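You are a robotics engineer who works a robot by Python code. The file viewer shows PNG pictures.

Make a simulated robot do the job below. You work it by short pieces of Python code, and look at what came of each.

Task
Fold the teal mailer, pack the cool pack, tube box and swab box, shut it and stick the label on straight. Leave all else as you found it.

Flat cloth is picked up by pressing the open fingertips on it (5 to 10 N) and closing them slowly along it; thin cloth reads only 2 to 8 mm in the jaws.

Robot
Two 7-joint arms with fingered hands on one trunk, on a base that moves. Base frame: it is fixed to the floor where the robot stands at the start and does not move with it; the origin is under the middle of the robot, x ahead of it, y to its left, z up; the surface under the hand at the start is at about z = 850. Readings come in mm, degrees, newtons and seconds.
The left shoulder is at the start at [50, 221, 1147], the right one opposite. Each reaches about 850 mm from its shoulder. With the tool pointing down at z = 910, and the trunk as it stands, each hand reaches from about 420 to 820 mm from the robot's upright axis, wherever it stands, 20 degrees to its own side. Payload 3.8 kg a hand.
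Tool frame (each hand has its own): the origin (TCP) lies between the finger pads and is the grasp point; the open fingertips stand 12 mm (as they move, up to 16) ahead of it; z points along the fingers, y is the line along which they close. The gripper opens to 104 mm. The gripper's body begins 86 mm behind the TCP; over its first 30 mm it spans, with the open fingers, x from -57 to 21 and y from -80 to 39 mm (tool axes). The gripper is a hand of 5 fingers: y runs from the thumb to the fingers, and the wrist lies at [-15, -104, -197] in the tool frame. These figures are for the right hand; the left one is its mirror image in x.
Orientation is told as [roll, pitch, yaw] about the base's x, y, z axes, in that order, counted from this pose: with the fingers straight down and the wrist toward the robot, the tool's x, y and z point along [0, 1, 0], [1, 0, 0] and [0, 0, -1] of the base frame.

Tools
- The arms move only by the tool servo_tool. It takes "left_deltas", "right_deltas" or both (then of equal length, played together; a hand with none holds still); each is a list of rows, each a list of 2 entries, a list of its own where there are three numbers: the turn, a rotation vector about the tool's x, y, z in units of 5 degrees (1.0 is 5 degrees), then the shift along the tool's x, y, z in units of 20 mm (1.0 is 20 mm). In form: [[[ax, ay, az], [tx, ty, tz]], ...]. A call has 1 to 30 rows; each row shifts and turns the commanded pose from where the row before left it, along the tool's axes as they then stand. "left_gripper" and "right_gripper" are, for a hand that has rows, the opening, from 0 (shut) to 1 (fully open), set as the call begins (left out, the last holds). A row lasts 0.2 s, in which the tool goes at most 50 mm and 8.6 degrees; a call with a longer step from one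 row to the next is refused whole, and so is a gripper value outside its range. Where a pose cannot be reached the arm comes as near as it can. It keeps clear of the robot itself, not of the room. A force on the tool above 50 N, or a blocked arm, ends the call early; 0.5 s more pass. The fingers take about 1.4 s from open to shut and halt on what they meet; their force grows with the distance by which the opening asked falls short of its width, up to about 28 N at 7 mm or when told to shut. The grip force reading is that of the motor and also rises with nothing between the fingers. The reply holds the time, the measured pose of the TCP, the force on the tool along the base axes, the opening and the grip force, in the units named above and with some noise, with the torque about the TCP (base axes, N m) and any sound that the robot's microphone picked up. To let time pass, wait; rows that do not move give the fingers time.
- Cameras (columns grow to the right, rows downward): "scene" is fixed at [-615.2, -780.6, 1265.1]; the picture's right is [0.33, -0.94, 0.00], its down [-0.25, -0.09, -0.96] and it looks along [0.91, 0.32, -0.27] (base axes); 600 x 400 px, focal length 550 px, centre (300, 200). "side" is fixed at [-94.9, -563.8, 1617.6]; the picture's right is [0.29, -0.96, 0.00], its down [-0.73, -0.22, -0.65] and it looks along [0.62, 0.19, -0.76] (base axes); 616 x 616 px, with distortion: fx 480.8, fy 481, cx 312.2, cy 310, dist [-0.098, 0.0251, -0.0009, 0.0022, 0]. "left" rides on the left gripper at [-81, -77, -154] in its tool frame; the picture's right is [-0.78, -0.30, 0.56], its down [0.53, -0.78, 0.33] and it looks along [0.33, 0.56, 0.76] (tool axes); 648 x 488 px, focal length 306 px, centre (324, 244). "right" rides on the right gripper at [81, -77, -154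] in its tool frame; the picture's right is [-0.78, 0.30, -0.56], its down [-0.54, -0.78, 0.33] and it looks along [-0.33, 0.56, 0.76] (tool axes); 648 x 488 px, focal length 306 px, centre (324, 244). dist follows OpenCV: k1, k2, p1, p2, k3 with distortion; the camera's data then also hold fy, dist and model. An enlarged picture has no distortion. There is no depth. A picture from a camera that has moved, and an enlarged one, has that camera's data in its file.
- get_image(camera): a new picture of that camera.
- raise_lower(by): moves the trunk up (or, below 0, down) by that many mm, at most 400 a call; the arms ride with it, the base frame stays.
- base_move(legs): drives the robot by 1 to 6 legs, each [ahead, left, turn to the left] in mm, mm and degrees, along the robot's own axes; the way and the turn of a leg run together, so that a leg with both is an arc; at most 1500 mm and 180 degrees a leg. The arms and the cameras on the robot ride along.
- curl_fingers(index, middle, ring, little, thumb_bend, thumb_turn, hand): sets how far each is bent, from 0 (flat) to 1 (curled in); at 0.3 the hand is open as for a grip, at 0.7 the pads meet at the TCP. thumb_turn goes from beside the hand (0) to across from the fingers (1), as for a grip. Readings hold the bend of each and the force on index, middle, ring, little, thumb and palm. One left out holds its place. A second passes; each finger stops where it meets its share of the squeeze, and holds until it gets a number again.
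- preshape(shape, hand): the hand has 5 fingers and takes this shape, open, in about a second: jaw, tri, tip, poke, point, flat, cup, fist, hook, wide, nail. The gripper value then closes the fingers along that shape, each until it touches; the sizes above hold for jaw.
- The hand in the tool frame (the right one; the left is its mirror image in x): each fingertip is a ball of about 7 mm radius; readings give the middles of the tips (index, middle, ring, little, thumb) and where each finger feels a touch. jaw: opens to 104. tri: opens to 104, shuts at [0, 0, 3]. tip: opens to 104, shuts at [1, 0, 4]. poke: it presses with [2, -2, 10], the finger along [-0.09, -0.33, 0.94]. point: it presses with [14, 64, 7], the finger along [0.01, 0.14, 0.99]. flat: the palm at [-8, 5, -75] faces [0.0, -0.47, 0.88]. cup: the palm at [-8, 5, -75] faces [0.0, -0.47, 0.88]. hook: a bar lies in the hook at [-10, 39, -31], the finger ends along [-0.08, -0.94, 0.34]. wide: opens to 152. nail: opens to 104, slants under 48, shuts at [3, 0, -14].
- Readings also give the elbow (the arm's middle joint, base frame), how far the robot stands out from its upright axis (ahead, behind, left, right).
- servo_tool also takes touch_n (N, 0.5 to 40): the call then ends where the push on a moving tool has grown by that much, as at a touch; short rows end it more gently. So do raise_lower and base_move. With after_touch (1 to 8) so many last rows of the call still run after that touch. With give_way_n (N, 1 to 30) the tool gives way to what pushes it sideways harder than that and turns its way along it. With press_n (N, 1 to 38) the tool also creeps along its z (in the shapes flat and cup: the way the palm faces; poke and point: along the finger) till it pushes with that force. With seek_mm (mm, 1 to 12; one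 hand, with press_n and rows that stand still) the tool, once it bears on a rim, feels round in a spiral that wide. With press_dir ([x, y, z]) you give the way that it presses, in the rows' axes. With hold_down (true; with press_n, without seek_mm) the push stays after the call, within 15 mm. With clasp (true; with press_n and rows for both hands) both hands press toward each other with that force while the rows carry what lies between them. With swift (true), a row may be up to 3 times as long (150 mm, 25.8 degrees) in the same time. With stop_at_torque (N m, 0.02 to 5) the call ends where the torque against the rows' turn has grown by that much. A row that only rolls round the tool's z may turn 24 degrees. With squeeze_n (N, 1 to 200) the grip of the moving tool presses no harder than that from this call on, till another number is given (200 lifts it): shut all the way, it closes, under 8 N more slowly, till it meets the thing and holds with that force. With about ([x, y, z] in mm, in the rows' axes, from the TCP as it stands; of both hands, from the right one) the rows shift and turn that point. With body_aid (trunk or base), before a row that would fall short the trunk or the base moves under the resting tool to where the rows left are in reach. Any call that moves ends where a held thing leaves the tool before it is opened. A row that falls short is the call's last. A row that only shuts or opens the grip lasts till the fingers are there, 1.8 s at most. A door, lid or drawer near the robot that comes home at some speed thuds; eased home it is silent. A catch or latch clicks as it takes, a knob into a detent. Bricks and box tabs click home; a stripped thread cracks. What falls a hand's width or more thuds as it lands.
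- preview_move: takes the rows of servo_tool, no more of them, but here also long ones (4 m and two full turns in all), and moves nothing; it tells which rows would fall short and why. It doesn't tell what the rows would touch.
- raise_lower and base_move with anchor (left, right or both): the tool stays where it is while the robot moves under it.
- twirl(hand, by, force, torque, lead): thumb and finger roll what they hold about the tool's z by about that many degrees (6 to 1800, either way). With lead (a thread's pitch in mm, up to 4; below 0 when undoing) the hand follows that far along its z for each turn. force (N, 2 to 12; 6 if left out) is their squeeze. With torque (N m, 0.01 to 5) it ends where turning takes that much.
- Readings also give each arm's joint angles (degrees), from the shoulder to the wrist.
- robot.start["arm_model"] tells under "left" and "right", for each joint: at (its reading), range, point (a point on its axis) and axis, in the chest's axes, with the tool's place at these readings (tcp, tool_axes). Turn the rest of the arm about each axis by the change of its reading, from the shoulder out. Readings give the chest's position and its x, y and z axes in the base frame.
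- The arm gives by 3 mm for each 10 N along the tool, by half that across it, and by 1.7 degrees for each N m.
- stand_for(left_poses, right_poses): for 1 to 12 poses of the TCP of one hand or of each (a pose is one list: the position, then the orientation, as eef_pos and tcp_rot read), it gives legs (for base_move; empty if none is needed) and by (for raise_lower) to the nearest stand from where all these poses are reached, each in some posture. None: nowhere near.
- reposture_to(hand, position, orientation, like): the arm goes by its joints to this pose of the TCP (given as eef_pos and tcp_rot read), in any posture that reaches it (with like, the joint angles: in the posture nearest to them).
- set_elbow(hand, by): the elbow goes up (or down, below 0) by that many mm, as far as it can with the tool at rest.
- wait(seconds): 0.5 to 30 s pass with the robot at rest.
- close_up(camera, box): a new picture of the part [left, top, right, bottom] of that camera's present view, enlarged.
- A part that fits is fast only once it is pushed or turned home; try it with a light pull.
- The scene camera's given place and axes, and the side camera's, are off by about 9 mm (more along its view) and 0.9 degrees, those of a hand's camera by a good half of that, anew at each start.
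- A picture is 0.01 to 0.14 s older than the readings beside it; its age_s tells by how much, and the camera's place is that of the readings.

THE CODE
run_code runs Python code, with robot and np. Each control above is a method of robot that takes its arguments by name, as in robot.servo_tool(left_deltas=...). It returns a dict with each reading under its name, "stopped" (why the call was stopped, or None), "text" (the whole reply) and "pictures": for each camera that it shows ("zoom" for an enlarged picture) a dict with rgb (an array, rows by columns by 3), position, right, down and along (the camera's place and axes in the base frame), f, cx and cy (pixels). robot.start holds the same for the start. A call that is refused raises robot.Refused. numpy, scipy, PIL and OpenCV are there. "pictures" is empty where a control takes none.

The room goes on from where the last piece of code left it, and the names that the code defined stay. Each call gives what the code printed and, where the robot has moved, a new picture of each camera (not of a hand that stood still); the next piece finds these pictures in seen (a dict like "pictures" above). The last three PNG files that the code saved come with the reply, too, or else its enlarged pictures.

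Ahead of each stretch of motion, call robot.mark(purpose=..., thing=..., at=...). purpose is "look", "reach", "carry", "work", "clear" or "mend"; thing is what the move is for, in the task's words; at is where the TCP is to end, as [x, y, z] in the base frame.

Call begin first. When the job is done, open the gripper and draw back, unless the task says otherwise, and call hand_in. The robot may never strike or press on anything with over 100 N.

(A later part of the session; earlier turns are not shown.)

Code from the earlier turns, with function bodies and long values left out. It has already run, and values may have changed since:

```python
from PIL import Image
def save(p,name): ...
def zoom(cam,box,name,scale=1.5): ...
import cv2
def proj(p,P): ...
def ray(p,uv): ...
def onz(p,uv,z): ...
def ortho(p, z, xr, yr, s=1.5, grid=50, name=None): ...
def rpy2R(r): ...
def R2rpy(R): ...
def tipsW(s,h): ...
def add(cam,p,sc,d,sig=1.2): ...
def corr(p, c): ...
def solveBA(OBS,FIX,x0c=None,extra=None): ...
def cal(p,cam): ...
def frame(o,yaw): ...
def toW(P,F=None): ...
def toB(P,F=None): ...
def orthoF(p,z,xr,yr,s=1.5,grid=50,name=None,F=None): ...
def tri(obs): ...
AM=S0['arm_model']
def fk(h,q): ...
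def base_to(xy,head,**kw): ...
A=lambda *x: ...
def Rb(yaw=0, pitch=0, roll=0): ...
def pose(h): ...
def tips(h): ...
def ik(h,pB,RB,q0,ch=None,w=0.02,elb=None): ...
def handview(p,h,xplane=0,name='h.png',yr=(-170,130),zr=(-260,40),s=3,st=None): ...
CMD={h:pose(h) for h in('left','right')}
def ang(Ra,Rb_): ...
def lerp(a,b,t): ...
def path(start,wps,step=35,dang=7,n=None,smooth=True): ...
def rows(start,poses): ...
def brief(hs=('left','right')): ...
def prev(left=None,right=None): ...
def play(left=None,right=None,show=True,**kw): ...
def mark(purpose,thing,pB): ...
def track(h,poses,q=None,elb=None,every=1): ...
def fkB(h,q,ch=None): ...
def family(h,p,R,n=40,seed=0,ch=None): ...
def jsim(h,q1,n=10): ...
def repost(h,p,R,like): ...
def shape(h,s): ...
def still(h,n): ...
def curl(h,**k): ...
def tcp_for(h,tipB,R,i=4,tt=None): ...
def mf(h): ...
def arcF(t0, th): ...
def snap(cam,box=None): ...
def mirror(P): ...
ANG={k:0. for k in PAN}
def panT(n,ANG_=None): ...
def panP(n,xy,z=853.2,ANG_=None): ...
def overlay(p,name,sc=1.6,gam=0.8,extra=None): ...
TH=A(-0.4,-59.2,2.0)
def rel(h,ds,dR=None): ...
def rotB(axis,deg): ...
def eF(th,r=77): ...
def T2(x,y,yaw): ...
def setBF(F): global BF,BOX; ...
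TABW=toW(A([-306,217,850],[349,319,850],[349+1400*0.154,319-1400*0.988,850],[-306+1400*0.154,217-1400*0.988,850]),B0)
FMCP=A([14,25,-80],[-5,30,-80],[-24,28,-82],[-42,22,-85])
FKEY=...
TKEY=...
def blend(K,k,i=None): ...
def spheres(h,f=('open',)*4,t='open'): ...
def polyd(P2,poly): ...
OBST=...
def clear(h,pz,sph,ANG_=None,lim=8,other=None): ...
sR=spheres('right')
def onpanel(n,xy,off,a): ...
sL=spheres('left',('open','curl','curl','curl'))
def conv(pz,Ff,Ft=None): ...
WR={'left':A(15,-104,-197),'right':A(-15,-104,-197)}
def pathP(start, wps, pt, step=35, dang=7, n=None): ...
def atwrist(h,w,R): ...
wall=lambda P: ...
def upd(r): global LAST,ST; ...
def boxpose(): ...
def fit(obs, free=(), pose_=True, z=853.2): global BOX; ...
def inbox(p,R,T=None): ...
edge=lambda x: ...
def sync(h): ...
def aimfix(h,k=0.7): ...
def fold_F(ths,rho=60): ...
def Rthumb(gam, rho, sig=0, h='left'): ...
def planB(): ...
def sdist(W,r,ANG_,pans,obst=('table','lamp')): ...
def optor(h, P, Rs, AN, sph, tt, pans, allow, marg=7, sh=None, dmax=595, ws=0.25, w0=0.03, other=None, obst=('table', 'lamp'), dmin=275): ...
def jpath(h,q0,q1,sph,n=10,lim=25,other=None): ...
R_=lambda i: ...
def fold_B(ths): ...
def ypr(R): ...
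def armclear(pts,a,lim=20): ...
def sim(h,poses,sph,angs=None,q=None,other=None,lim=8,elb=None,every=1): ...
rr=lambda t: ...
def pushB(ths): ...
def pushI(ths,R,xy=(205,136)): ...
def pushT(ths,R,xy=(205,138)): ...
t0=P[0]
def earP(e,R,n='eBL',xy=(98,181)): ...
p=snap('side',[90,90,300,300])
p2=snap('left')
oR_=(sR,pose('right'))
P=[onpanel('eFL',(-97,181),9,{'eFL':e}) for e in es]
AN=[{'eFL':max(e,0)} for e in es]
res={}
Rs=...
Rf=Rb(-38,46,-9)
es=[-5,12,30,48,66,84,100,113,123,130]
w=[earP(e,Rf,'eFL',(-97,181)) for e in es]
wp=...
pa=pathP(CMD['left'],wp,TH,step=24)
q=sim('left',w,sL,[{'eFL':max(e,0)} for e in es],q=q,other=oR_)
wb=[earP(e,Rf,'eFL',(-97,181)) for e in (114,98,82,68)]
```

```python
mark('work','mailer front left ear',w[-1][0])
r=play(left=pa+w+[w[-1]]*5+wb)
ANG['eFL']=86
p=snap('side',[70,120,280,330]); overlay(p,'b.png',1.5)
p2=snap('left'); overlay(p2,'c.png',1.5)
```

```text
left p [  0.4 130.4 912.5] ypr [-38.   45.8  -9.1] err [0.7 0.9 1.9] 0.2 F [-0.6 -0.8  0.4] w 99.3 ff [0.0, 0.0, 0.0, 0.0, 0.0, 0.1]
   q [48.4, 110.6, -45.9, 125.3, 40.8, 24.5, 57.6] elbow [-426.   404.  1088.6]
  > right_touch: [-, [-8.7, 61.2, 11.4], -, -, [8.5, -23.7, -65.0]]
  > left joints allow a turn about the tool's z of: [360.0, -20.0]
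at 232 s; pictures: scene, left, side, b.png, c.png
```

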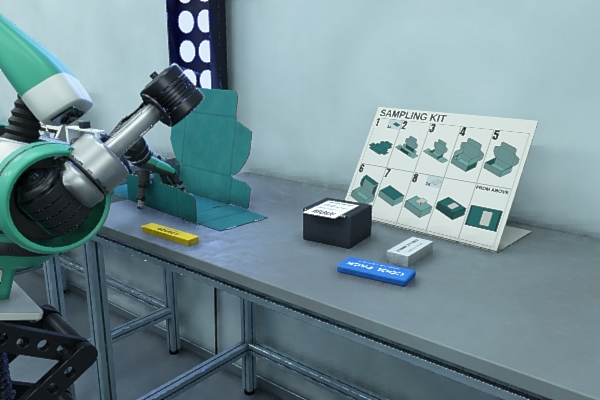

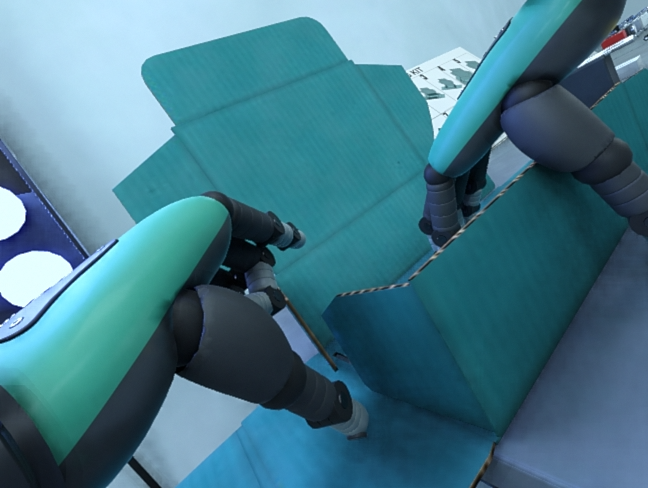

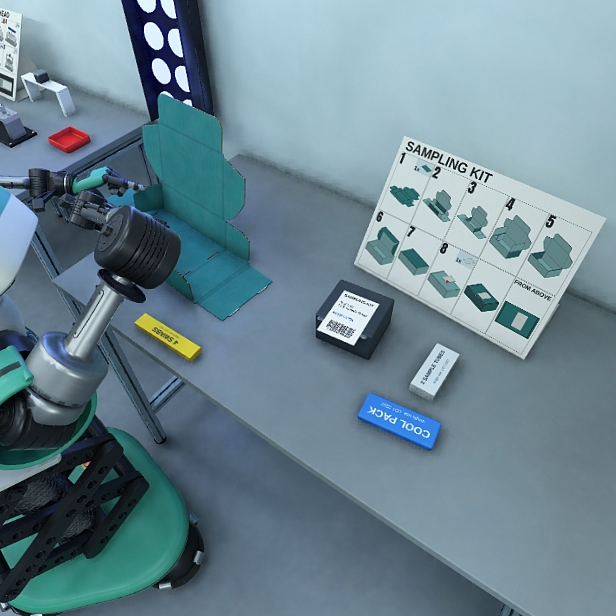

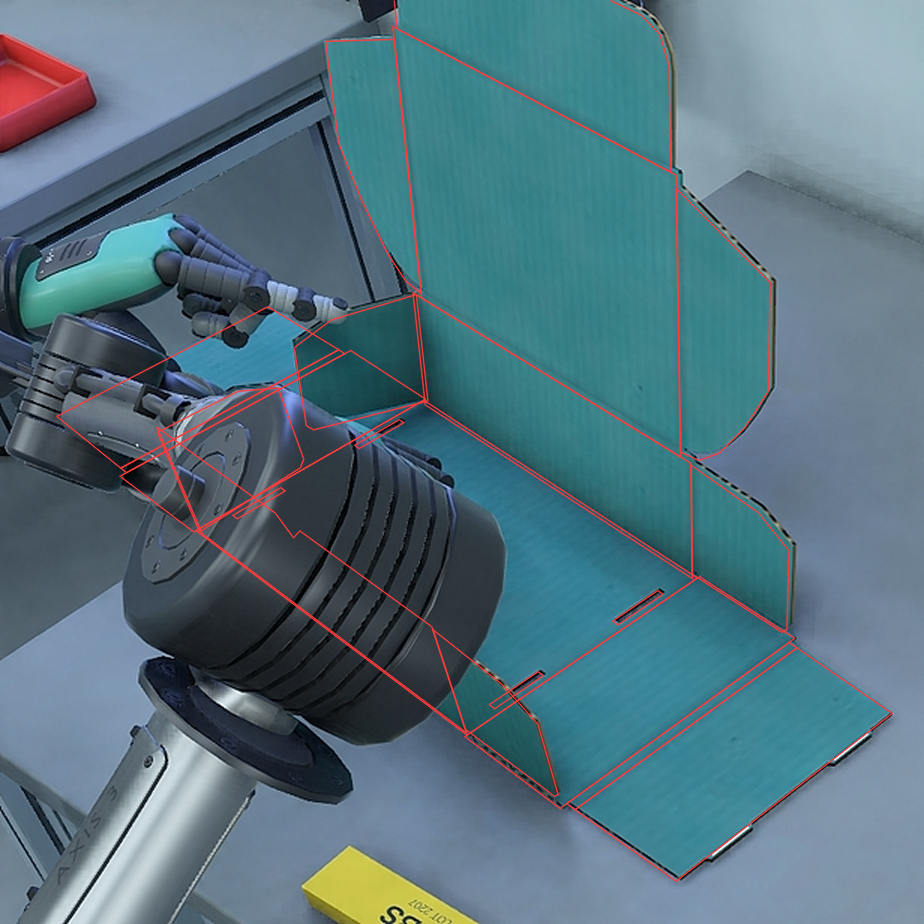

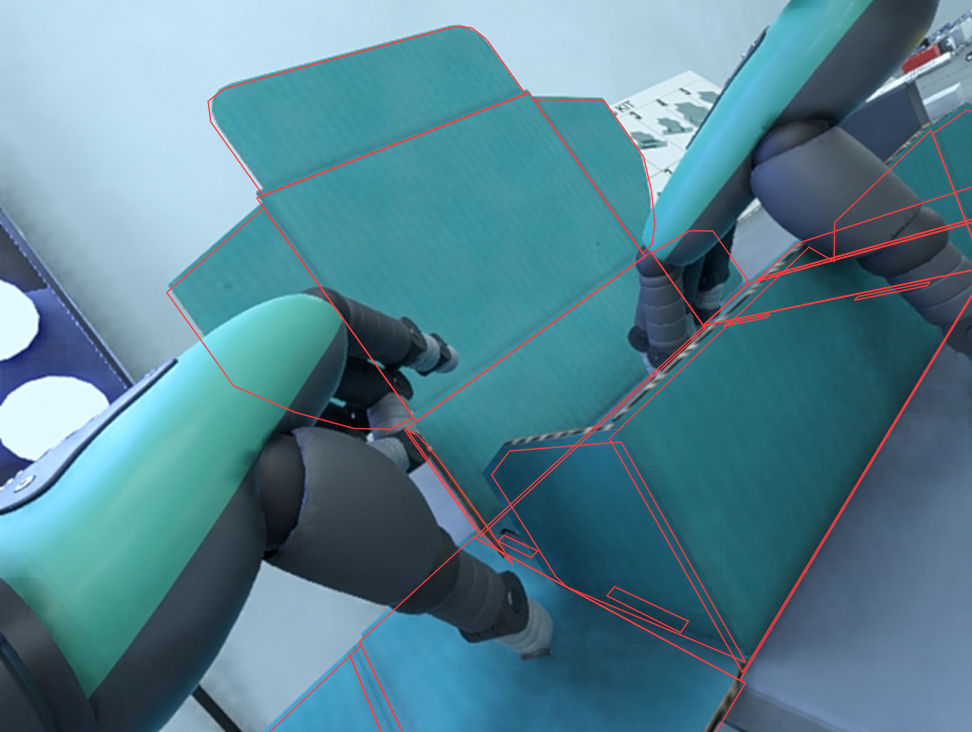

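```python
print(FKEY); print(TKEY); print(FMCP)
print(OBST); print(np.round(toB(TABW)))
for tot in (45,70,90,110,130,150):
    for fr in (1.0,0.5):
        b=min(tot*fr,90); print(tot,fr,clear('right',pose('right'),sR,{**ANG,'oL':90,'bL':b,'iL':tot-b},lim=15))
```

```text
{'flat': [[(13, 59, -53), (12, 79, -38), (11, 95, -25)], [(-7, 66, -53), (-8, 88, -37), (-9, 105, -24)], [(-28, 62, -56), (-31, 83, -41), (-34, 99, -28)], [(-47, 50, -64), (-51, 67, -51), (-54, 83, -39)]], 'open': [[(10, 44, -41), (8, 52, -17), (6, 58, 3)], [(-8, 55, -44), (-10, 58, -17), (-11, 59, 4)], [(-26, 53, -47), (-27, 57, -20), (-28, 60, 0)], [(-42, 43, -56), (-42, 51, -37), (-43, 57, -19)]], 'shut': [[(10, 30, -37), (8, 15, -16), (6, 7, 4)], [(-8, 32, -36), (-10, 16, -15), (-11, 7, 4)], [(-26, 32, -39), (-27, 17, -18), (-27, 8, 0)], [(-42, 28, -50), (-42, 17, -32), (-42, 10, -12)]], 'curl': [[(10, 30, -37), (8, 4, -33), (7, -4, -48)], [(-7, 33, -36), (-8, 4, -33), (-9, -4, -47)], [(-24, 30, -39), (-25, 3, -37), (-25, -7, -54)], [(-40, 24, -50), (-39, 2, -46), (-38, -8, -62)]]}
{'open': [(0, -37, -95), (0, -44, -55), (0, -53, -22), (0, -59, 2)], 'shut': [(0, -35, -95), (0, -27, -55), (0, -17, -22), (0, -8, 3)], 'hook': [(0, -37, -95), (0, -47, -55), (0, -52, -19), (0, -29, -14)]}
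[[ 14.  25. -80.]
 [ -5.  30. -80.]
 [-24.  28. -82.]
 [-42.  22. -85.]]
{'disp': (array([[ 578.9, -419.7,    0. ],
       [ 554.8, -534.9,    0. ],
       [ 449.4, -511.5,    0. ],
       [ 473.5, -396.3,    0. ]]), 850, 927), 'swab': (array([[ 393.9,  -27.3,    0. ],
       [ 424.1,  -36.6,    0. ],
       [ 376.6, -189.2,    0. ],
       [ 346. , -180.8,    0. ]]), 850, 866), 'lamp': (array([[1044.8,  136.4,    0. ],
       [1088.3,   92.8,    0. ],
       [1182.9,  314.4,    0. ],
       [1125.5,  345. ,    0. ]]), 890, 1500), 'card': (array([[ 711. , -414.3,    0. ],
       [ 908.3, -497. ,    0. ],
       [ 738.7, -899.5,    0. ],
       [ 541.7, -807.9,    0. ]]), 850, 1120), 'table': (array([[  458.5,   244.3,   850. ],
       [ 1084.3,    25.8,   850. ],
       [  623. , -1295.9,   850. ],
       [   -2.9, -1077.4,   850. ]]), 760, 850)}
[[ -258.   115.   850.]
 [  402.   174.   850.]
 [  526. -1221.   850.]
 [ -134. -1279.   850.]]
45 1.0 i3~base+:1 m3~base+:0 r3~base+:4 t0~F-:4 t1~F-:6 m3~table:4
45 0.5 i3~base+:1 m3~base+:0 r3~base+:4 t0~F-:4 t1~F-:6 m3~table:4
70 1.0 i3~base+:1 m3~base+:0 r3~base+:4 t0~F-:4 t1~F-:6 palm~iL+:13 m3~table:4
70 0.5 i3~base+:1 m3~base+:0 r3~base+:4 t0~F-:4 t1~F-:6 m3~table:4
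90 1.0 i3~base+:1 m3~base+:0 r3~base+:4 t0~F-:4 t1~F-:6 i1~iL+:10 palm~iL-:10 m3~table:4
90 0.5 i3~base+:1 m3~base+:0 r3~base+:4 t0~F-:4 t1~F-:6 i1~iL-:12 palm~iL-:10 m3~table:4
110 1.0 i3~base+:1 m3~base+:0 r3~base+:4 t0~F-:4 t1~F-:6 m3~table:4
110 0.5 i3~base+:1 m3~base+:0 r3~base+:4 t0~F-:4 t1~F-:6 m3~table:4
130 1.0 i3~base+:1 m3~base+:0 r3~base+:4 t0~F-:4 t1~F-:6 m3~table:4
130 0.5 i3~base+:1 m3~base+:0 r3~base+:4 t0~F-:4 t1~F-:6 m3~table:4
150 1.0 i3~base+:1 m3~base+:0 r3~base+:4 t0~F-:4 t1~F-:6 m3~table:4
150 0.5 i3~base+:1 m3~base+:0 r3~base+:4 t0~F-:4 t1~F-:6 m3~table:4
at 232 s; pictures: none, as the robot has not moved
```

```python
ps=snap('side',[0,60,240,300]); pc=snap('scene',[0,100,240,260])
def drawB(p,lines,name,sc=1.5):
    im=cv2.resize((255*(p['rgb']/255.)**0.7).astype(np.uint8),None,fx=sc,fy=sc,interpolation=cv2.INTER_CUBIC)
    for L,c in lines:
        uv=proj(p,toW(np.array(L,float)))
        for a,b in zip(uv,uv[1:]): cv2.line(im,tuple(np.int32(a*sc*8)),tuple(np.int32(b*sc*8)),c,1,cv2.LINE_AA,3)
    Image.fromarray(im).save(name)
L=[([(-300,y,850),(-100,y,850),(100,y,850),(300,y,850)],c) for y,c in((400,(255,0,0)),(450,(255,255,0)),(500,(0,255,0)),(550,(255,0,255)))]
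drawB(ps,L,'a.png'); drawB(pc,L,'b.png')
```

```text
at 232 s; pictures: a.png, b.png
```

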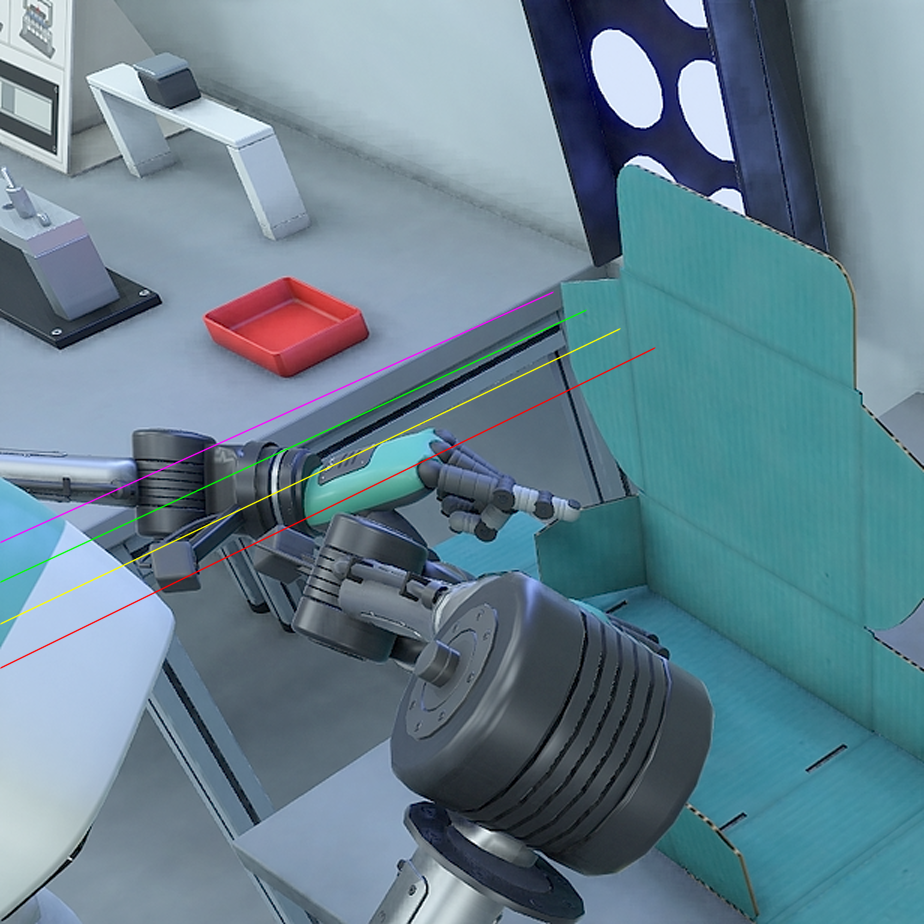

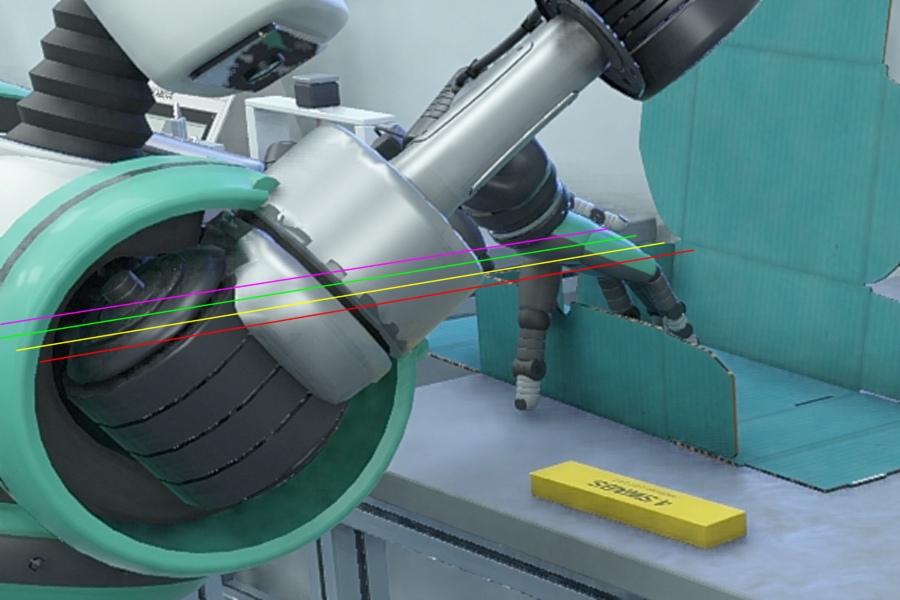

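```python
OBST['nb']=(toW(np.array([(-330,505,0),(400,570,0),(400,1200,0),(-330,1200,0)],float)),700,850)
def sphj(h,g):  # jaw at opening g
    return spheres(h,f=(('shut','open',g),)*4,t=('shut','open',g))
def ixj(h,g): 
    v=A(6,7+52*g,4-g); 
    if h=='left': v[0]*=-1
    return v
def sideang(s,o,tot,fr=0.6):
    b=min(tot*fr,90); b=max(b,tot-90); return {'o'+s:o,'b'+s:b,'i'+s:tot-b}
KF=[(0,0,(-60,255),19,-45,62,1),(10,0,(-59,255),15,-48,61,1),(22,0,(-58,255),12,-53,60,1),(34,0,(-56,256),10,-58,58,1),(46,0,(-54,258),9,-64,57,1),(58,0,(-52,259),9,-70,55,1),(70,0,(-50,260),9,-76,53,1),(81,0,(-48,261),9,-81,51,1),(90,4,(-46,262),9,-86,48,1),(90,25,(-44,264),9,-90,44,1),(90,45,(-42,265),9,-90,39,1),(90,65,(-40,265),9,-90,33,1),
(90,85,(-38,265),9,-90,27,.68),(90,105,(-37,265),9,-90,20,.6),(90,125,(-36,265),9,-90,13,.5),(90,145,(-36,265),9,-90,7,.36),(90,165,(-36,265),9,-90,2,.2),(90,180,(-36,265),9,-90,0,.09)]
def kf(k,h='left',s='L'):
    o,tot,xy,off,yaw,pit,g=k; a=sideang(s,o,tot); R=Rb(yaw,pit,0)
    return tcp_for(h,onpanel('i'+s,xy,off,a),R,tt=ixj(h,g)),a,g
K=[kf(k) for k in KF]
oR_=(sR,pose('right'))
pre=(K[0][0][0]+A(-36,30,0),K[0][0][1])
wp=[tcp_for('left',(-75,200,882),Rb(-40,48,-6),tt=TH),tcp_for('left',(-150,275,850),Rb(-43,55,-3),tt=TH),pre]
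pa=pathP(CMD['left'],wp,TH,step=38)
q=sim('left',pa,sL,other=oR_)
print('jaw')
for z,a,g in [(pre,{},1)]+K:
    q=sim('left',[z],sphj('left',g),[a],q=q,other=oR_); print('    thumb',np.round(z[0]+z[1]@A(0,-8-52*g,2.5)),'wrist',np.round(z[0]+z[1]@WR['left']))
```

```text
0 [-24. 154. 919.] q [ 54 117 -54 128  44  31  54] e0 el [-455  393 1109]  
1 [-48. 178. 926.] q [ 56 124 -60 128  44  38  52] e0 el [-481  382 1128]  
2 [-73. 202. 918.] q [ 58 127 -68 128  44  47  49] e0 el [-497  375 1133]  
3 [-98. 227. 909.] q [ 59 130 -75 126  43  55  46] e0 el [-508  369 1137]  
4 [-123.  251.  901.] q [ 60 131 -81 124  41  63  43] e0 el [-516  366 1138]  
5 [-123.  266.  873.] q [ 60 126 -86 119  41  66  39] e0 el [-502  380 1119]  
6 [-120.  281.  843.] q [ 60 120 -90 112  41  70  35] e0 el [-484  393 1096]  
7 [-116.  296.  812.] q [ 60 114 -94 105  42  74  32] e0 el [-465  403 1072] wrist~nb:-2 FORE~nb:16
8 [-113.  311.  782.] q [ 60 107 -97  98  44  80  29] e0 el [-444  410 1047] wrist~nb:-16 FORE~nb:2
jaw
0 [-113.  311.  782.] q [ 60 107 -97  98  44  80  29] e0 el [-444  410 1047] wrist~nb:-16 FORE~nb:2
    thumb [-132.  329.  728.] wrist [-260.  479.  783.]
0 [-77. 281. 782.] q [ 62 104 -94 100  44  72  29] e0 el [-432  412 1035] i2~iL-:6 i3~iL-:7 m1~iL-:1 m2~iL-:-4 m3~iL-:1 r2~iL-:3 r3~iL-:4 
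    thumb [-96. 299. 728.] wrist [-224.  449.  783.]
0 [-75. 283. 809.] q [ 62 107 -90 101  40  71  36] e0 el [-441  411 1047] i2~iL-:4 i3~iL-:5 m1~iL-:4 m2~iL-:-2 m3~iL-:1 r2~iL-:5 r3~iL-:5 wrist~nb:9 
    thumb [-93. 303. 755.] wrist [-213.  458.  814.]
0 [-73. 279. 839.] q [ 62 108 -84 100  35  72  44] e0 el [-444  409 1054] i2~iL-:5 i3~iL-:4 m2~iL-:2 m3~iL-:3 wrist~nb:3 FORE~nb:20
    thumb [-89. 302. 786.] wrist [-195.  466.  848.]
0 [-69. 271. 867.] q [ 62 109 -78 100  29  72  52] e0 el [-446  408 1060] i2~iL-:6 i3~iL-:2 m2~iL-:5 m3~iL-:6 
    thumb [-85. 296. 815.] wrist [-174.  468.  884.]
0 [-64. 258. 892.] q [ 63 107 -72  98  23  73  60] e0 el [-438  409 1057] i3~iL-:1 m3~iL-:6 
    thumb [-77. 286. 841.] wrist [-148.  464.  912.]
0 [-59. 241. 913.] q [ 63 105 -65  97  17  74  68] e0 el [-428  411 1050] i3~iL-:1 m3~iL-:5 
    thumb [-70. 271. 862.] wrist [-120.  453.  940.]
0 [-53. 219. 929.] q [ 64 100 -59  96  10  75  76] e0 el [-412  412 1037] i3~iL-:1 m3~iL-:4 
    thumb [-62. 252. 879.] wrist [-92. 436. 964.]
0 [-48. 196. 939.] q [ 66  96 -55  95   3  76  83] e0 el [-394  412 1022] i3~iL-:1 m3~iL-:2 r3~iL-:7 
    thumb [-54. 232. 891.] wrist [-68. 415. 982.]
0 [-43. 174. 946.] q [ 69  90 -52  94  -5  78  90] e0 el [-372  409 1005] i3~iL-:1 m3~iL-:1 r3~iL-:5 
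    thumb [-46. 212. 900.] wrist [ -43.  390. 1000.]
0 [-38. 155. 949.] q [ 73  84 -51  93 -13  79  97] e0 el [-349  404  992] i3~iL-:1 m3~iL-:-0 r3~iL-:3 
    thumb [-38. 197. 906.] wrist [ -23.  367. 1018.]
0 [-36. 139. 945.] q [ 76  83 -50  95 -20  77 101] e0 el [-342  402  990] i3~iL-:1 m3~iL-:-0 r3~iL-:3 
    thumb [-36. 185. 906.] wrist [ -21.  344. 1033.]
0 [-34. 128. 936.] q [ 78  81 -50  97 -27  76 106] e0 el [-334  399  988] i3~iL-:0 m3~iL-:-0 r3~iL-:4 
    thumb [-34. 177. 901.] wrist [ -19.  323. 1045.]
0 [-32. 108. 931.] q [ 81  78 -51 100 -35  75 113] e0 el [-320  394  985] i3~iL-:0 m3~iL-:-0 r3~iL-:4 i3~other palm:23 
    thumb [-32. 145. 909.] wrist [ -17.  290. 1060.]
0 [-31. 103. 917.] q [ 84  76 -52 102 -43  76 118] e0 el [-311  390  984] t2~eFL-:3 t2~oL-:3 i3~iL-:0 m3~iL-:0 r3~iL-:4 i3~other palm:24 
    thumb [-31. 139. 902.] wrist [ -16.  268. 1067.]
0 [-30. 104. 904.] q [ 86  74 -54 103 -50  78 122] e0 el [-301  386  984] t1~eFL-:4 t2~eFL-:-0 t1~oL-:5 t2~oL-:0 i3~iL-:0 m3~iL-:0 r3~iL-:4 
    thumb [-30. 136. 894.] wrist [ -15.  249. 1072.]
0 [-30. 108. 891.] q [ 88  73 -55 104 -56  81 125] e0 el [-295  383  984] t1~eFL-:1 t2~eFL-:-3 t1~oL-:2 t2~oL-:-2 t1~bL+:7 i3~iL-:0 m3~iL-:0 r3~iL-:3 
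    thumb [-30. 134. 886.] wrist [ -15.  235. 1074.]
0 [-30. 115. 883.] q [ 89  72 -56 104 -61  83 127] e0 el [-291  381  985] t1~eFL-:1 t2~eFL-:-3 t0~oL-:7 t1~oL-:2 t2~oL-:-2 t1~bL+:8 i3~iL-:0 m3~iL-:0 r3~iL-:2 l3~iL-:6 
    thumb [-30. 133. 880.] wrist [ -15.  226. 1076.]
0 [-30. 123. 880.] q [ 90  72 -57 104 -62  84 127] e0 el [-291  381  985] i3~eFL+:7 t1~eFL-:4 t2~eFL-:-1 i3~oL+:7 m3~oL+:7 t1~oL-:5 t2~oL-:-0 i2~iL-:6 i3~iL-:0 m2~iL-:8 m3~iL-:0 r3~iL-:2 l2~iL-:8 l3~iL-:3 t2~iL+:6 
    thumb [-30. 135. 877.] wrist [ -15.  227. 1077.]
at 232 s; pictures: none, as the robot has not moved
```

```python
print(AM['left']['range'])
KF=[(0,0,(-62,238),19,-25,62,1),(10,0,(-61,240),15,-28,62,1),(22,0,(-60,243),12,-33,61,1),(34,0,(-58,247),10,-39,59,1),(46,0,(-56,251),9,-46,57,1),(58,0,(-54,255),9,-53,55,1),(70,0,(-52,258),9,-60,53,1),(81,0,(-50,260),9,-67,50,1),(90,4,(-48,262),9,-73,47,1),(90,25,(-46,264),9,-79,43,1),(90,45,(-44,265),9,-84,38,1),(90,65,(-42,265),9,-88,33,1),
(90,85,(-40,265),9,-90,27,.68),(90,105,(-39,265),9,-90,20,.6),(90,125,(-38,265),9,-90,13,.52),(90,145,(-38,265),9,-90,7,.39),(90,165,(-38,265),9,-90,2,.23),(90,180,(-38,265),9,-90,0,.09)]
K=[kf(k) for k in KF]
pre=(K[0][0][0]+A(-44,16,-2),K[0][0][1])
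wp=[tcp_for('left',(-80,190,880),Rb(-35,48,-6),tt=TH),tcp_for('left',(-165,250,850),Rb(-30,55,-3),tt=TH),pre]
pa=pathP(CMD['left'],wp,TH,step=40)
q=sim('left',pa,sL,other=oR_)
print('jaw')
for z,a,g in [(pre,{},1)]+K[:13]:
    q=sim('left',[z],sphj('left',g),[a],q=q,other=oR_)
pk=path(pre,[k[0] for k in K[:12]],step=24,dang=7)
print(len(pa),len(pk)); print(prev(left=pa+pk))
```

```text
[[-66.0, 170.0], [-23.0, 147.0], [-147.0, 147.0], [2.0, 144.0], [-164.0, 164.0], [-115.0, 115.0], [-172.0, 172.0]]
0 [-29. 153. 919.] q [ 58 119 -58 131  49  28  49] e0 el [-468  392 1108]  
1 [-59. 176. 922.] q [ 63 127 -67 135  52  33  44] e0 el [-505  377 1124]  
2 [-89. 199. 914.] q [ 66 133 -77 137  52  40  38] e0 el [-533  363 1131]  
3 [-119.  222.  905.] q [ 67 138 -86 138  51  47  34] e0 el [-555  348 1138]  
4 [-136.  239.  885.] q [ 69 138 -94 136  50  52  28] e0 el [-559  349 1130]  
5 [-134.  250.  850.] q [  71  131 -102  132   52   55   20] e0 el [-546  368 1106]  
6 [-133.  261.  815.] q [  74  125 -110  127   54   59   13] e0 el [-529  384 1081]  
7 [-131.  272.  780.] q [  76  118 -117  121   57   65    7] e0 el [-507  397 1056]  
jaw
0 [-131.  272.  780.] q [  76  118 -117  121   57   65    7] e0 el [-507  397 1056]  
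0 [-87. 256. 782.] q [  79  113 -115  121   62   59    4] e0 el [-486  405 1039] i2~iL-:7 i3~iL-:7 m2~iL-:-2 m3~iL-:1 r1~iL-:5 r2~iL-:-3 r3~iL-:1 l2~iL-:5 l3~iL-:3 
0 [-85. 260. 806.] q [  78  116 -109  121   58   57   12] e0 el [-496  402 1050] i2~iL-:4 i3~iL-:4 m1~iL-:6 m2~iL-:-2 m3~iL-:2 r1~iL-:4 r2~iL-:-1 r3~iL-:4 
0 [-83. 261. 834.] q [  75  118 -101  120   51   56   23] e0 el [-502  397 1063] i2~iL-:3 i3~iL-:3 m1~iL-:4 m2~iL-:-0 m3~iL-:4 r2~iL-:7 
0 [-80. 257. 862.] q [ 72 120 -93 119  44  55  34] e0 el [-503  394 1076] i2~iL-:3 i3~iL-:2 m1~iL-:5 m2~iL-:4 m3~iL-:6 
0 [-76. 249. 887.] q [ 69 120 -84 117  37  57  45] e0 el [-495  394 1085] i2~iL-:6 i3~iL-:1 
0 [-71. 235. 909.] q [ 67 118 -75 115  31  58  55] e0 el [-484  396 1088] i3~iL-:1 
0 [-66. 216. 927.] q [ 64 115 -67 112  24  60  63] e0 el [-468  400 1085] i3~iL-:1 
0 [-60. 196. 939.] q [ 62 111 -58 110  16  62  72] e0 el [-448  404 1076] i3~iL-:1 m3~iL-:6 
0 [-55. 174. 947.] q [ 60 106 -51 108   8  63  81] e0 el [-427  409 1062] i3~iL-:1 m3~iL-:5 
0 [-49. 156. 950.] q [ 60  98 -43 105  -4  66  91] e0 el [-400  411 1036] i3~iL-:1 m3~iL-:3 
0 [-43. 140. 946.] q [ 64  89 -40 102 -17  70 101] e0 el [-371  409 1007] i3~iL-:1 m3~iL-:1 r3~iL-:6 
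0 [-38. 129. 936.] q [ 68  82 -41 100 -28  74 108] e0 el [-344  402  987] i3~iL-:0 m3~iL-:-0 r3~iL-:4 
0 [-34. 108. 931.] q [ 74  77 -42 101 -37  76 115] e0 el [-320  393  976] i3~iL-:0 m3~iL-:-0 r3~iL-:4 i3~other palm:24 
8 14
every row is in reach
left fingertips at the last pose, as now bent (base frame): [[647.0, 122.0, 966.0], [685.0, 190.0, 975.0], [703.0, 190.0, 980.0], [716.0, 190.0, 985.0], [684.0, 212.0, 904.0]]
at 232 s; pictures: scene, side
```

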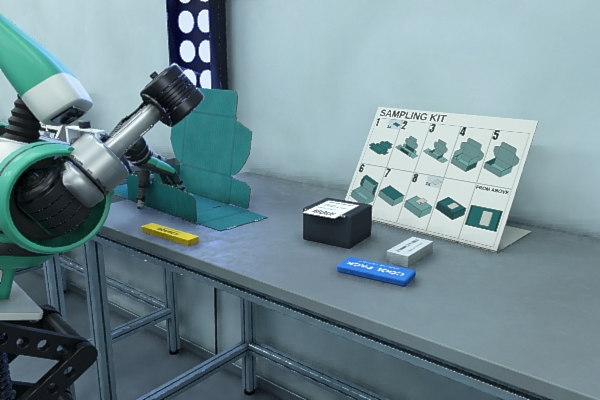

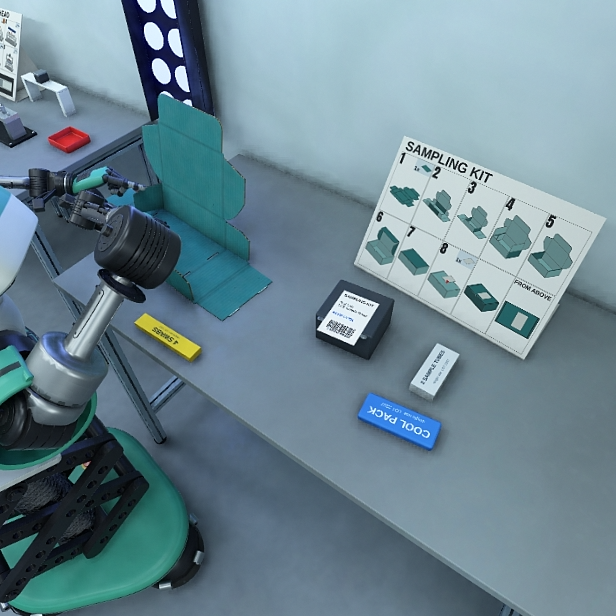

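```python
mark('reach','mailer left side wall',pre[0])
r=play(left=pa)
r=shape('left','jaw'); brief(('left',)); print(tips('left'))
p2=snap('left'); overlay(p2,'c.png',1.5)
```

```text
left p [-130.   273.2  782.8] ypr [-25.6  61.9   0.6] err [1.  0.9 2.8] 0.3 F [-0.2 -1.   0.5] w 99.3 ff [0.0, 0.1, 0.0, 0.0, 0.0, 0.0]
   q [79.1, 119.1, -118.5, 121.0, 55.5, 63.2, 8.6] elbow [-512.7  393.8 1052. ]
  > right_touch: [-, [-8.8, 61.7, 11.7], -, -, -]
  > left joints allow a turn about the tool's z of: [180.0, -60.0]
left p [-129.9  273.1  783. ] ypr [-25.6  61.7   0.4] err [1.  0.8 3. ] 0.4 F [ 0.5  0.4 -0.4] w 101.2 ff [0.1, 0.1, 0.0, 0.1, 0.1, 0.0]
   q [79.0, 119.2, -118.3, 121.1, 55.4, 63.1, 8.7] elbow [-512.7  393.8 1052. ]
  > right_touch: [-, [-9.0, 62.3, 11.3], -, -, -]
[[-105.9  254.9  834.1]
 [ -98.9  270.9  827.4]
 [ -93.3  287.7  829.3]
 [-102.3  307.8  833.8]
 [-153.1  284.3  730.1]]
at 235 s; pictures: scene, left, side, c.png
```

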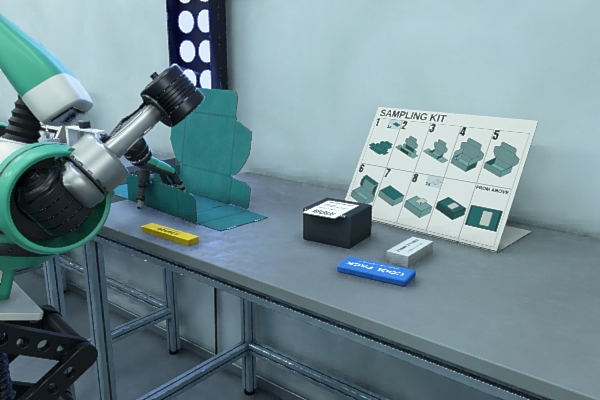

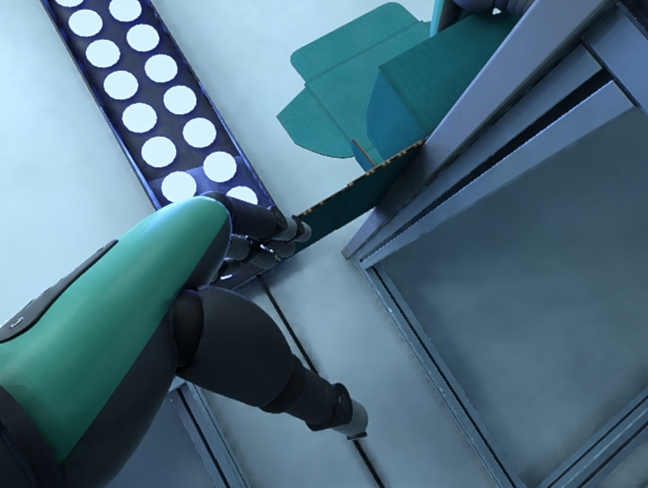

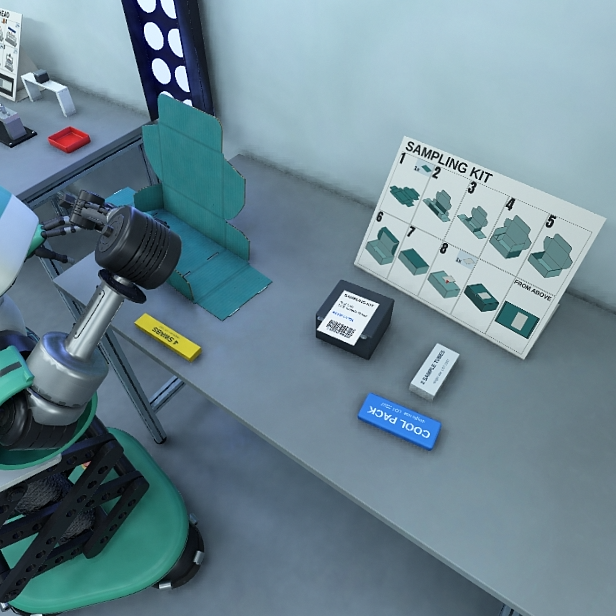

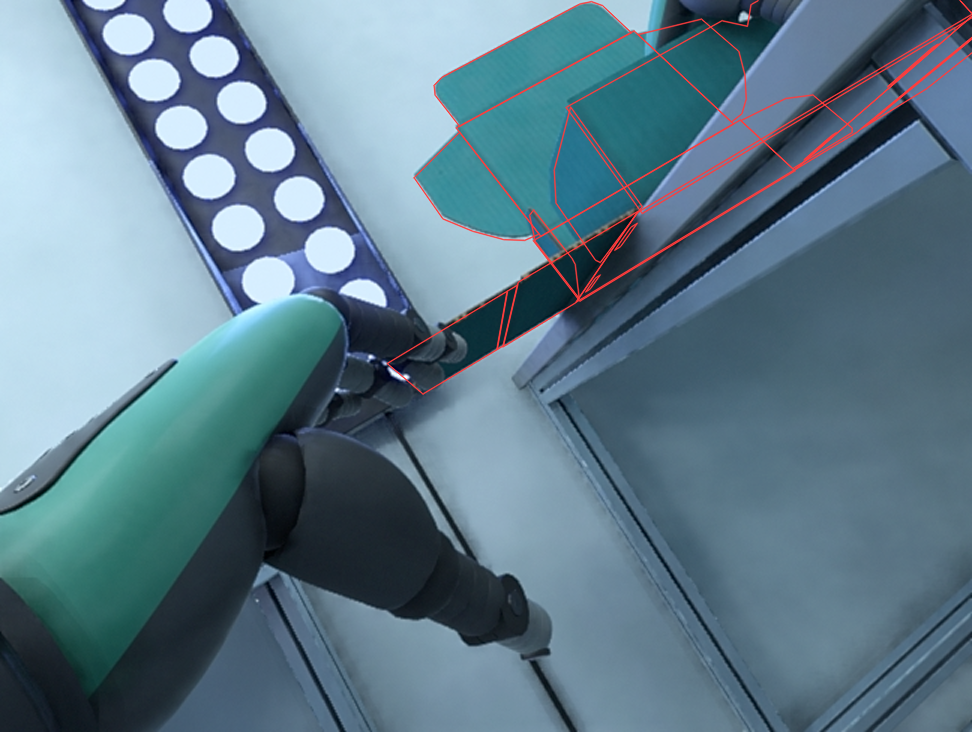

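```python
k0=(K[0][0][0]+A(0,0,-5),K[0][0][1])
pk=path(CMD['left'],[k0]+[k[0] for k in K[1:11]],step=20,dang=6)
mark('work','mailer left side wall',K[-1][0][0])
r=play(left=pk); print(tips('left')); brief(('right',))
ANG.update(K[10][1]); ANG['eBL']=90; ANG['eFL']=90
p2=snap('left'); overlay(p2,'c.png',1.5)
p=snap('side',[70,120,280,330]); overlay(p,'b.png',1.5)
```

```text
left p [-41.6 144.  949.6] ypr [-84.   37.7  -0.2] err [1.4 3.5 3.5] 0.4 F [-0.5  1.4  1.3] w 100.4 ff [0.1, 2.3, 0.0, 0.0, 0.0, 0.0]
   q [61.7, 88.6, -37.1, 100.8, -18.2, 71.1, 102.5] elbow [-366.1  408.  1004.9]
  > left_touch: [-, [6.5, 60.1, 11.2], -, -, -]
  > right_touch: [-, [-9.2, 61.8, 10.2], -, -, -]
  > left joints allow a turn about the tool's z of: [300.0, -90.0]
[[-42.8  95.3 984.6]
 [-27.6  97.  981.6]
 [ -8.2  99.9 986.3]
 [  4.4 115.7 996.5]
 [-46.3 188.8 911.7]]
right p [-57.1   7.7 864.1] ypr [10.1  0.5 -0.5] err [ 1.   0.9 -0.8] 0.1 F [-0.7 -0.7 18.3] w 97.3 ff [0.1, 17.9, 0.0, 0.0, 0.2, 0.0]
   q [144.8, 3.4, -109.8, 105.6, 82.1, -63.0, 92.6] elbow [-209.7 -327.  1171.9]
  > left_touch: [-, [6.5, 60.1, 11.2], -, -, -]
  > right_touch: [-, [-9.2, 61.8, 10.2], -, -, -]
  > left joints allow a turn about the tool's z of: [300.0, -90.0]
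at 239 s; pictures: scene, left, side, c.png, b.png
```

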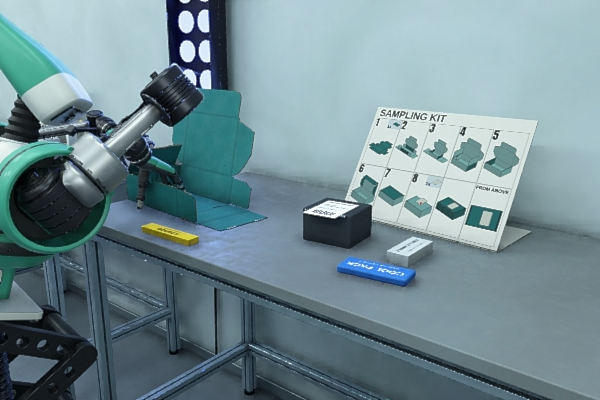

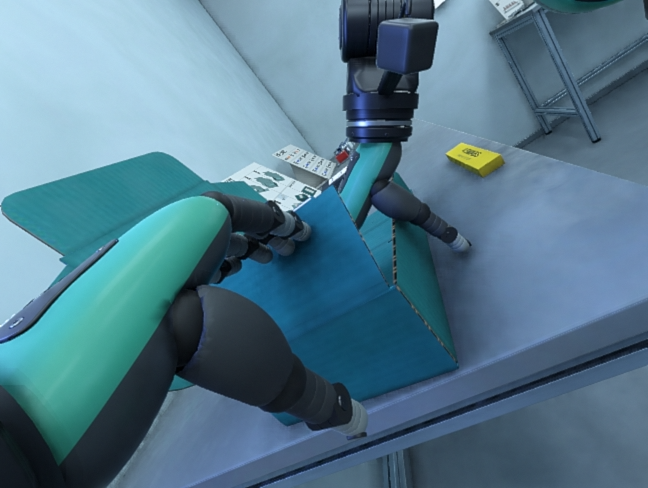

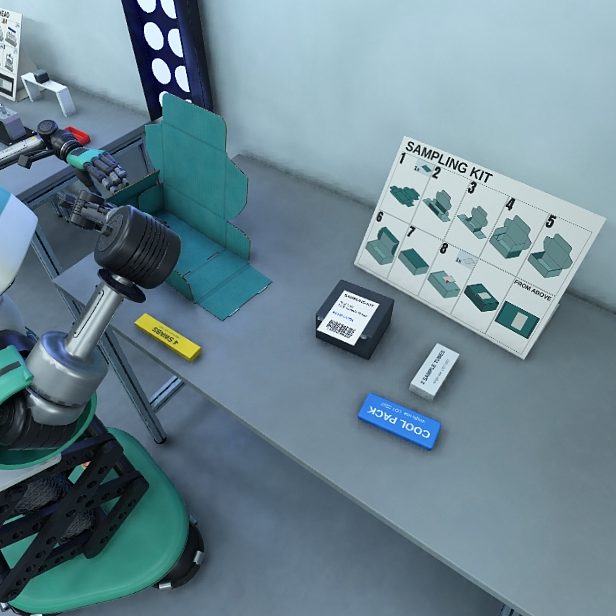

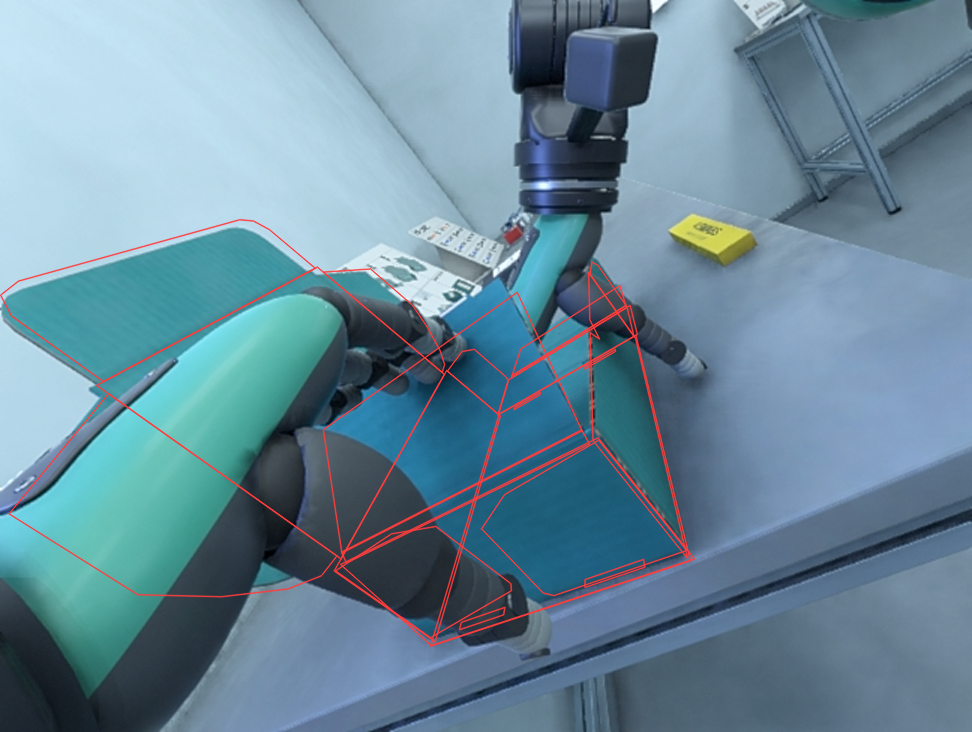

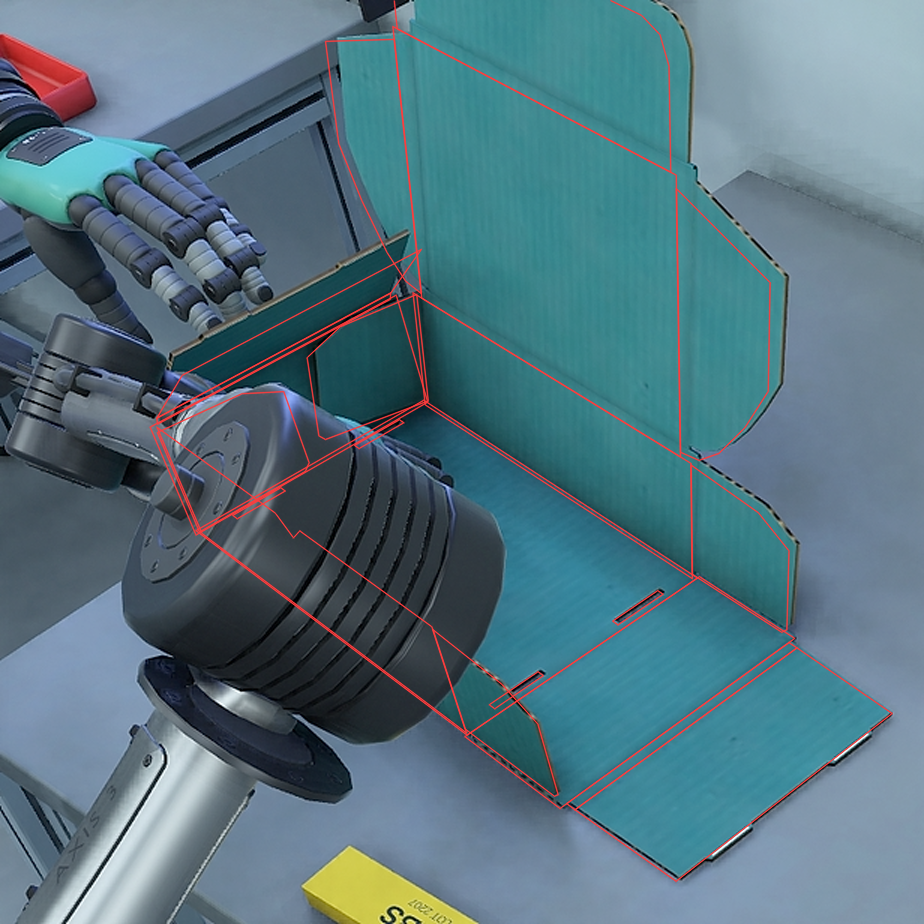

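```python
cor=A(-1,-2.5,-2.5)
KF2=[(90,66,(-42,265),9,-88,33,.8),(90,86,(-40,265),9,-90,27,.63),(90,103,(-39,265),9,-90,21,.61),(90,114,(-39,265),9,-90,17,.61)]
K2=[kf(k) for k in KF2]
pk=path(CMD['left'],[(k[0][0]+cor,k[0][1]) for k in K2],step=14,dang=5)
print(len(pk))
r=play(left=pk,left_gripper=0.6); print(tips('left'))
ANG.update(K2[-1][1]); ANG['B']=78
p2=snap('left'); overlay(p2,'c.png',1.5)
p=snap('side',[110,140,230,260]); overlay(p,'b.png',1.5)
```

```text
6
left p [-32.3 103.2 915. ] ypr [-90.2  17.6   0.3] err [1.7 0.2 7.2] 0.7 F [-0.6  0.3 10. ] w 64.6 ff [1.7, 7.2, 0.0, 0.0, 0.0, 0.1]
   q [74.4, 72.9, -40.0, 102.4, -49.1, 79.5, 121.8] elbow [-306.3  385.1  969. ]
  > left_touch: [[-5.9, 36.0, 7.4], [10.1, 39.9, 11.6], -, -, -]
  > right_touch: [-, [-9.2, 62.1, 10.7], -, -, -]
  > left joints allow a turn about the tool's z of: [300.0, -40.0]
[[-38.3  65.  922.4]
 [-21.2  63.7 923.3]
 [ -4.2  65.9 926.6]
 [  9.4  68.1 938.7]
 [-31.9 140.  900.1]]
at 241 s; pictures: scene, right, left, side, c.png, b.png
```

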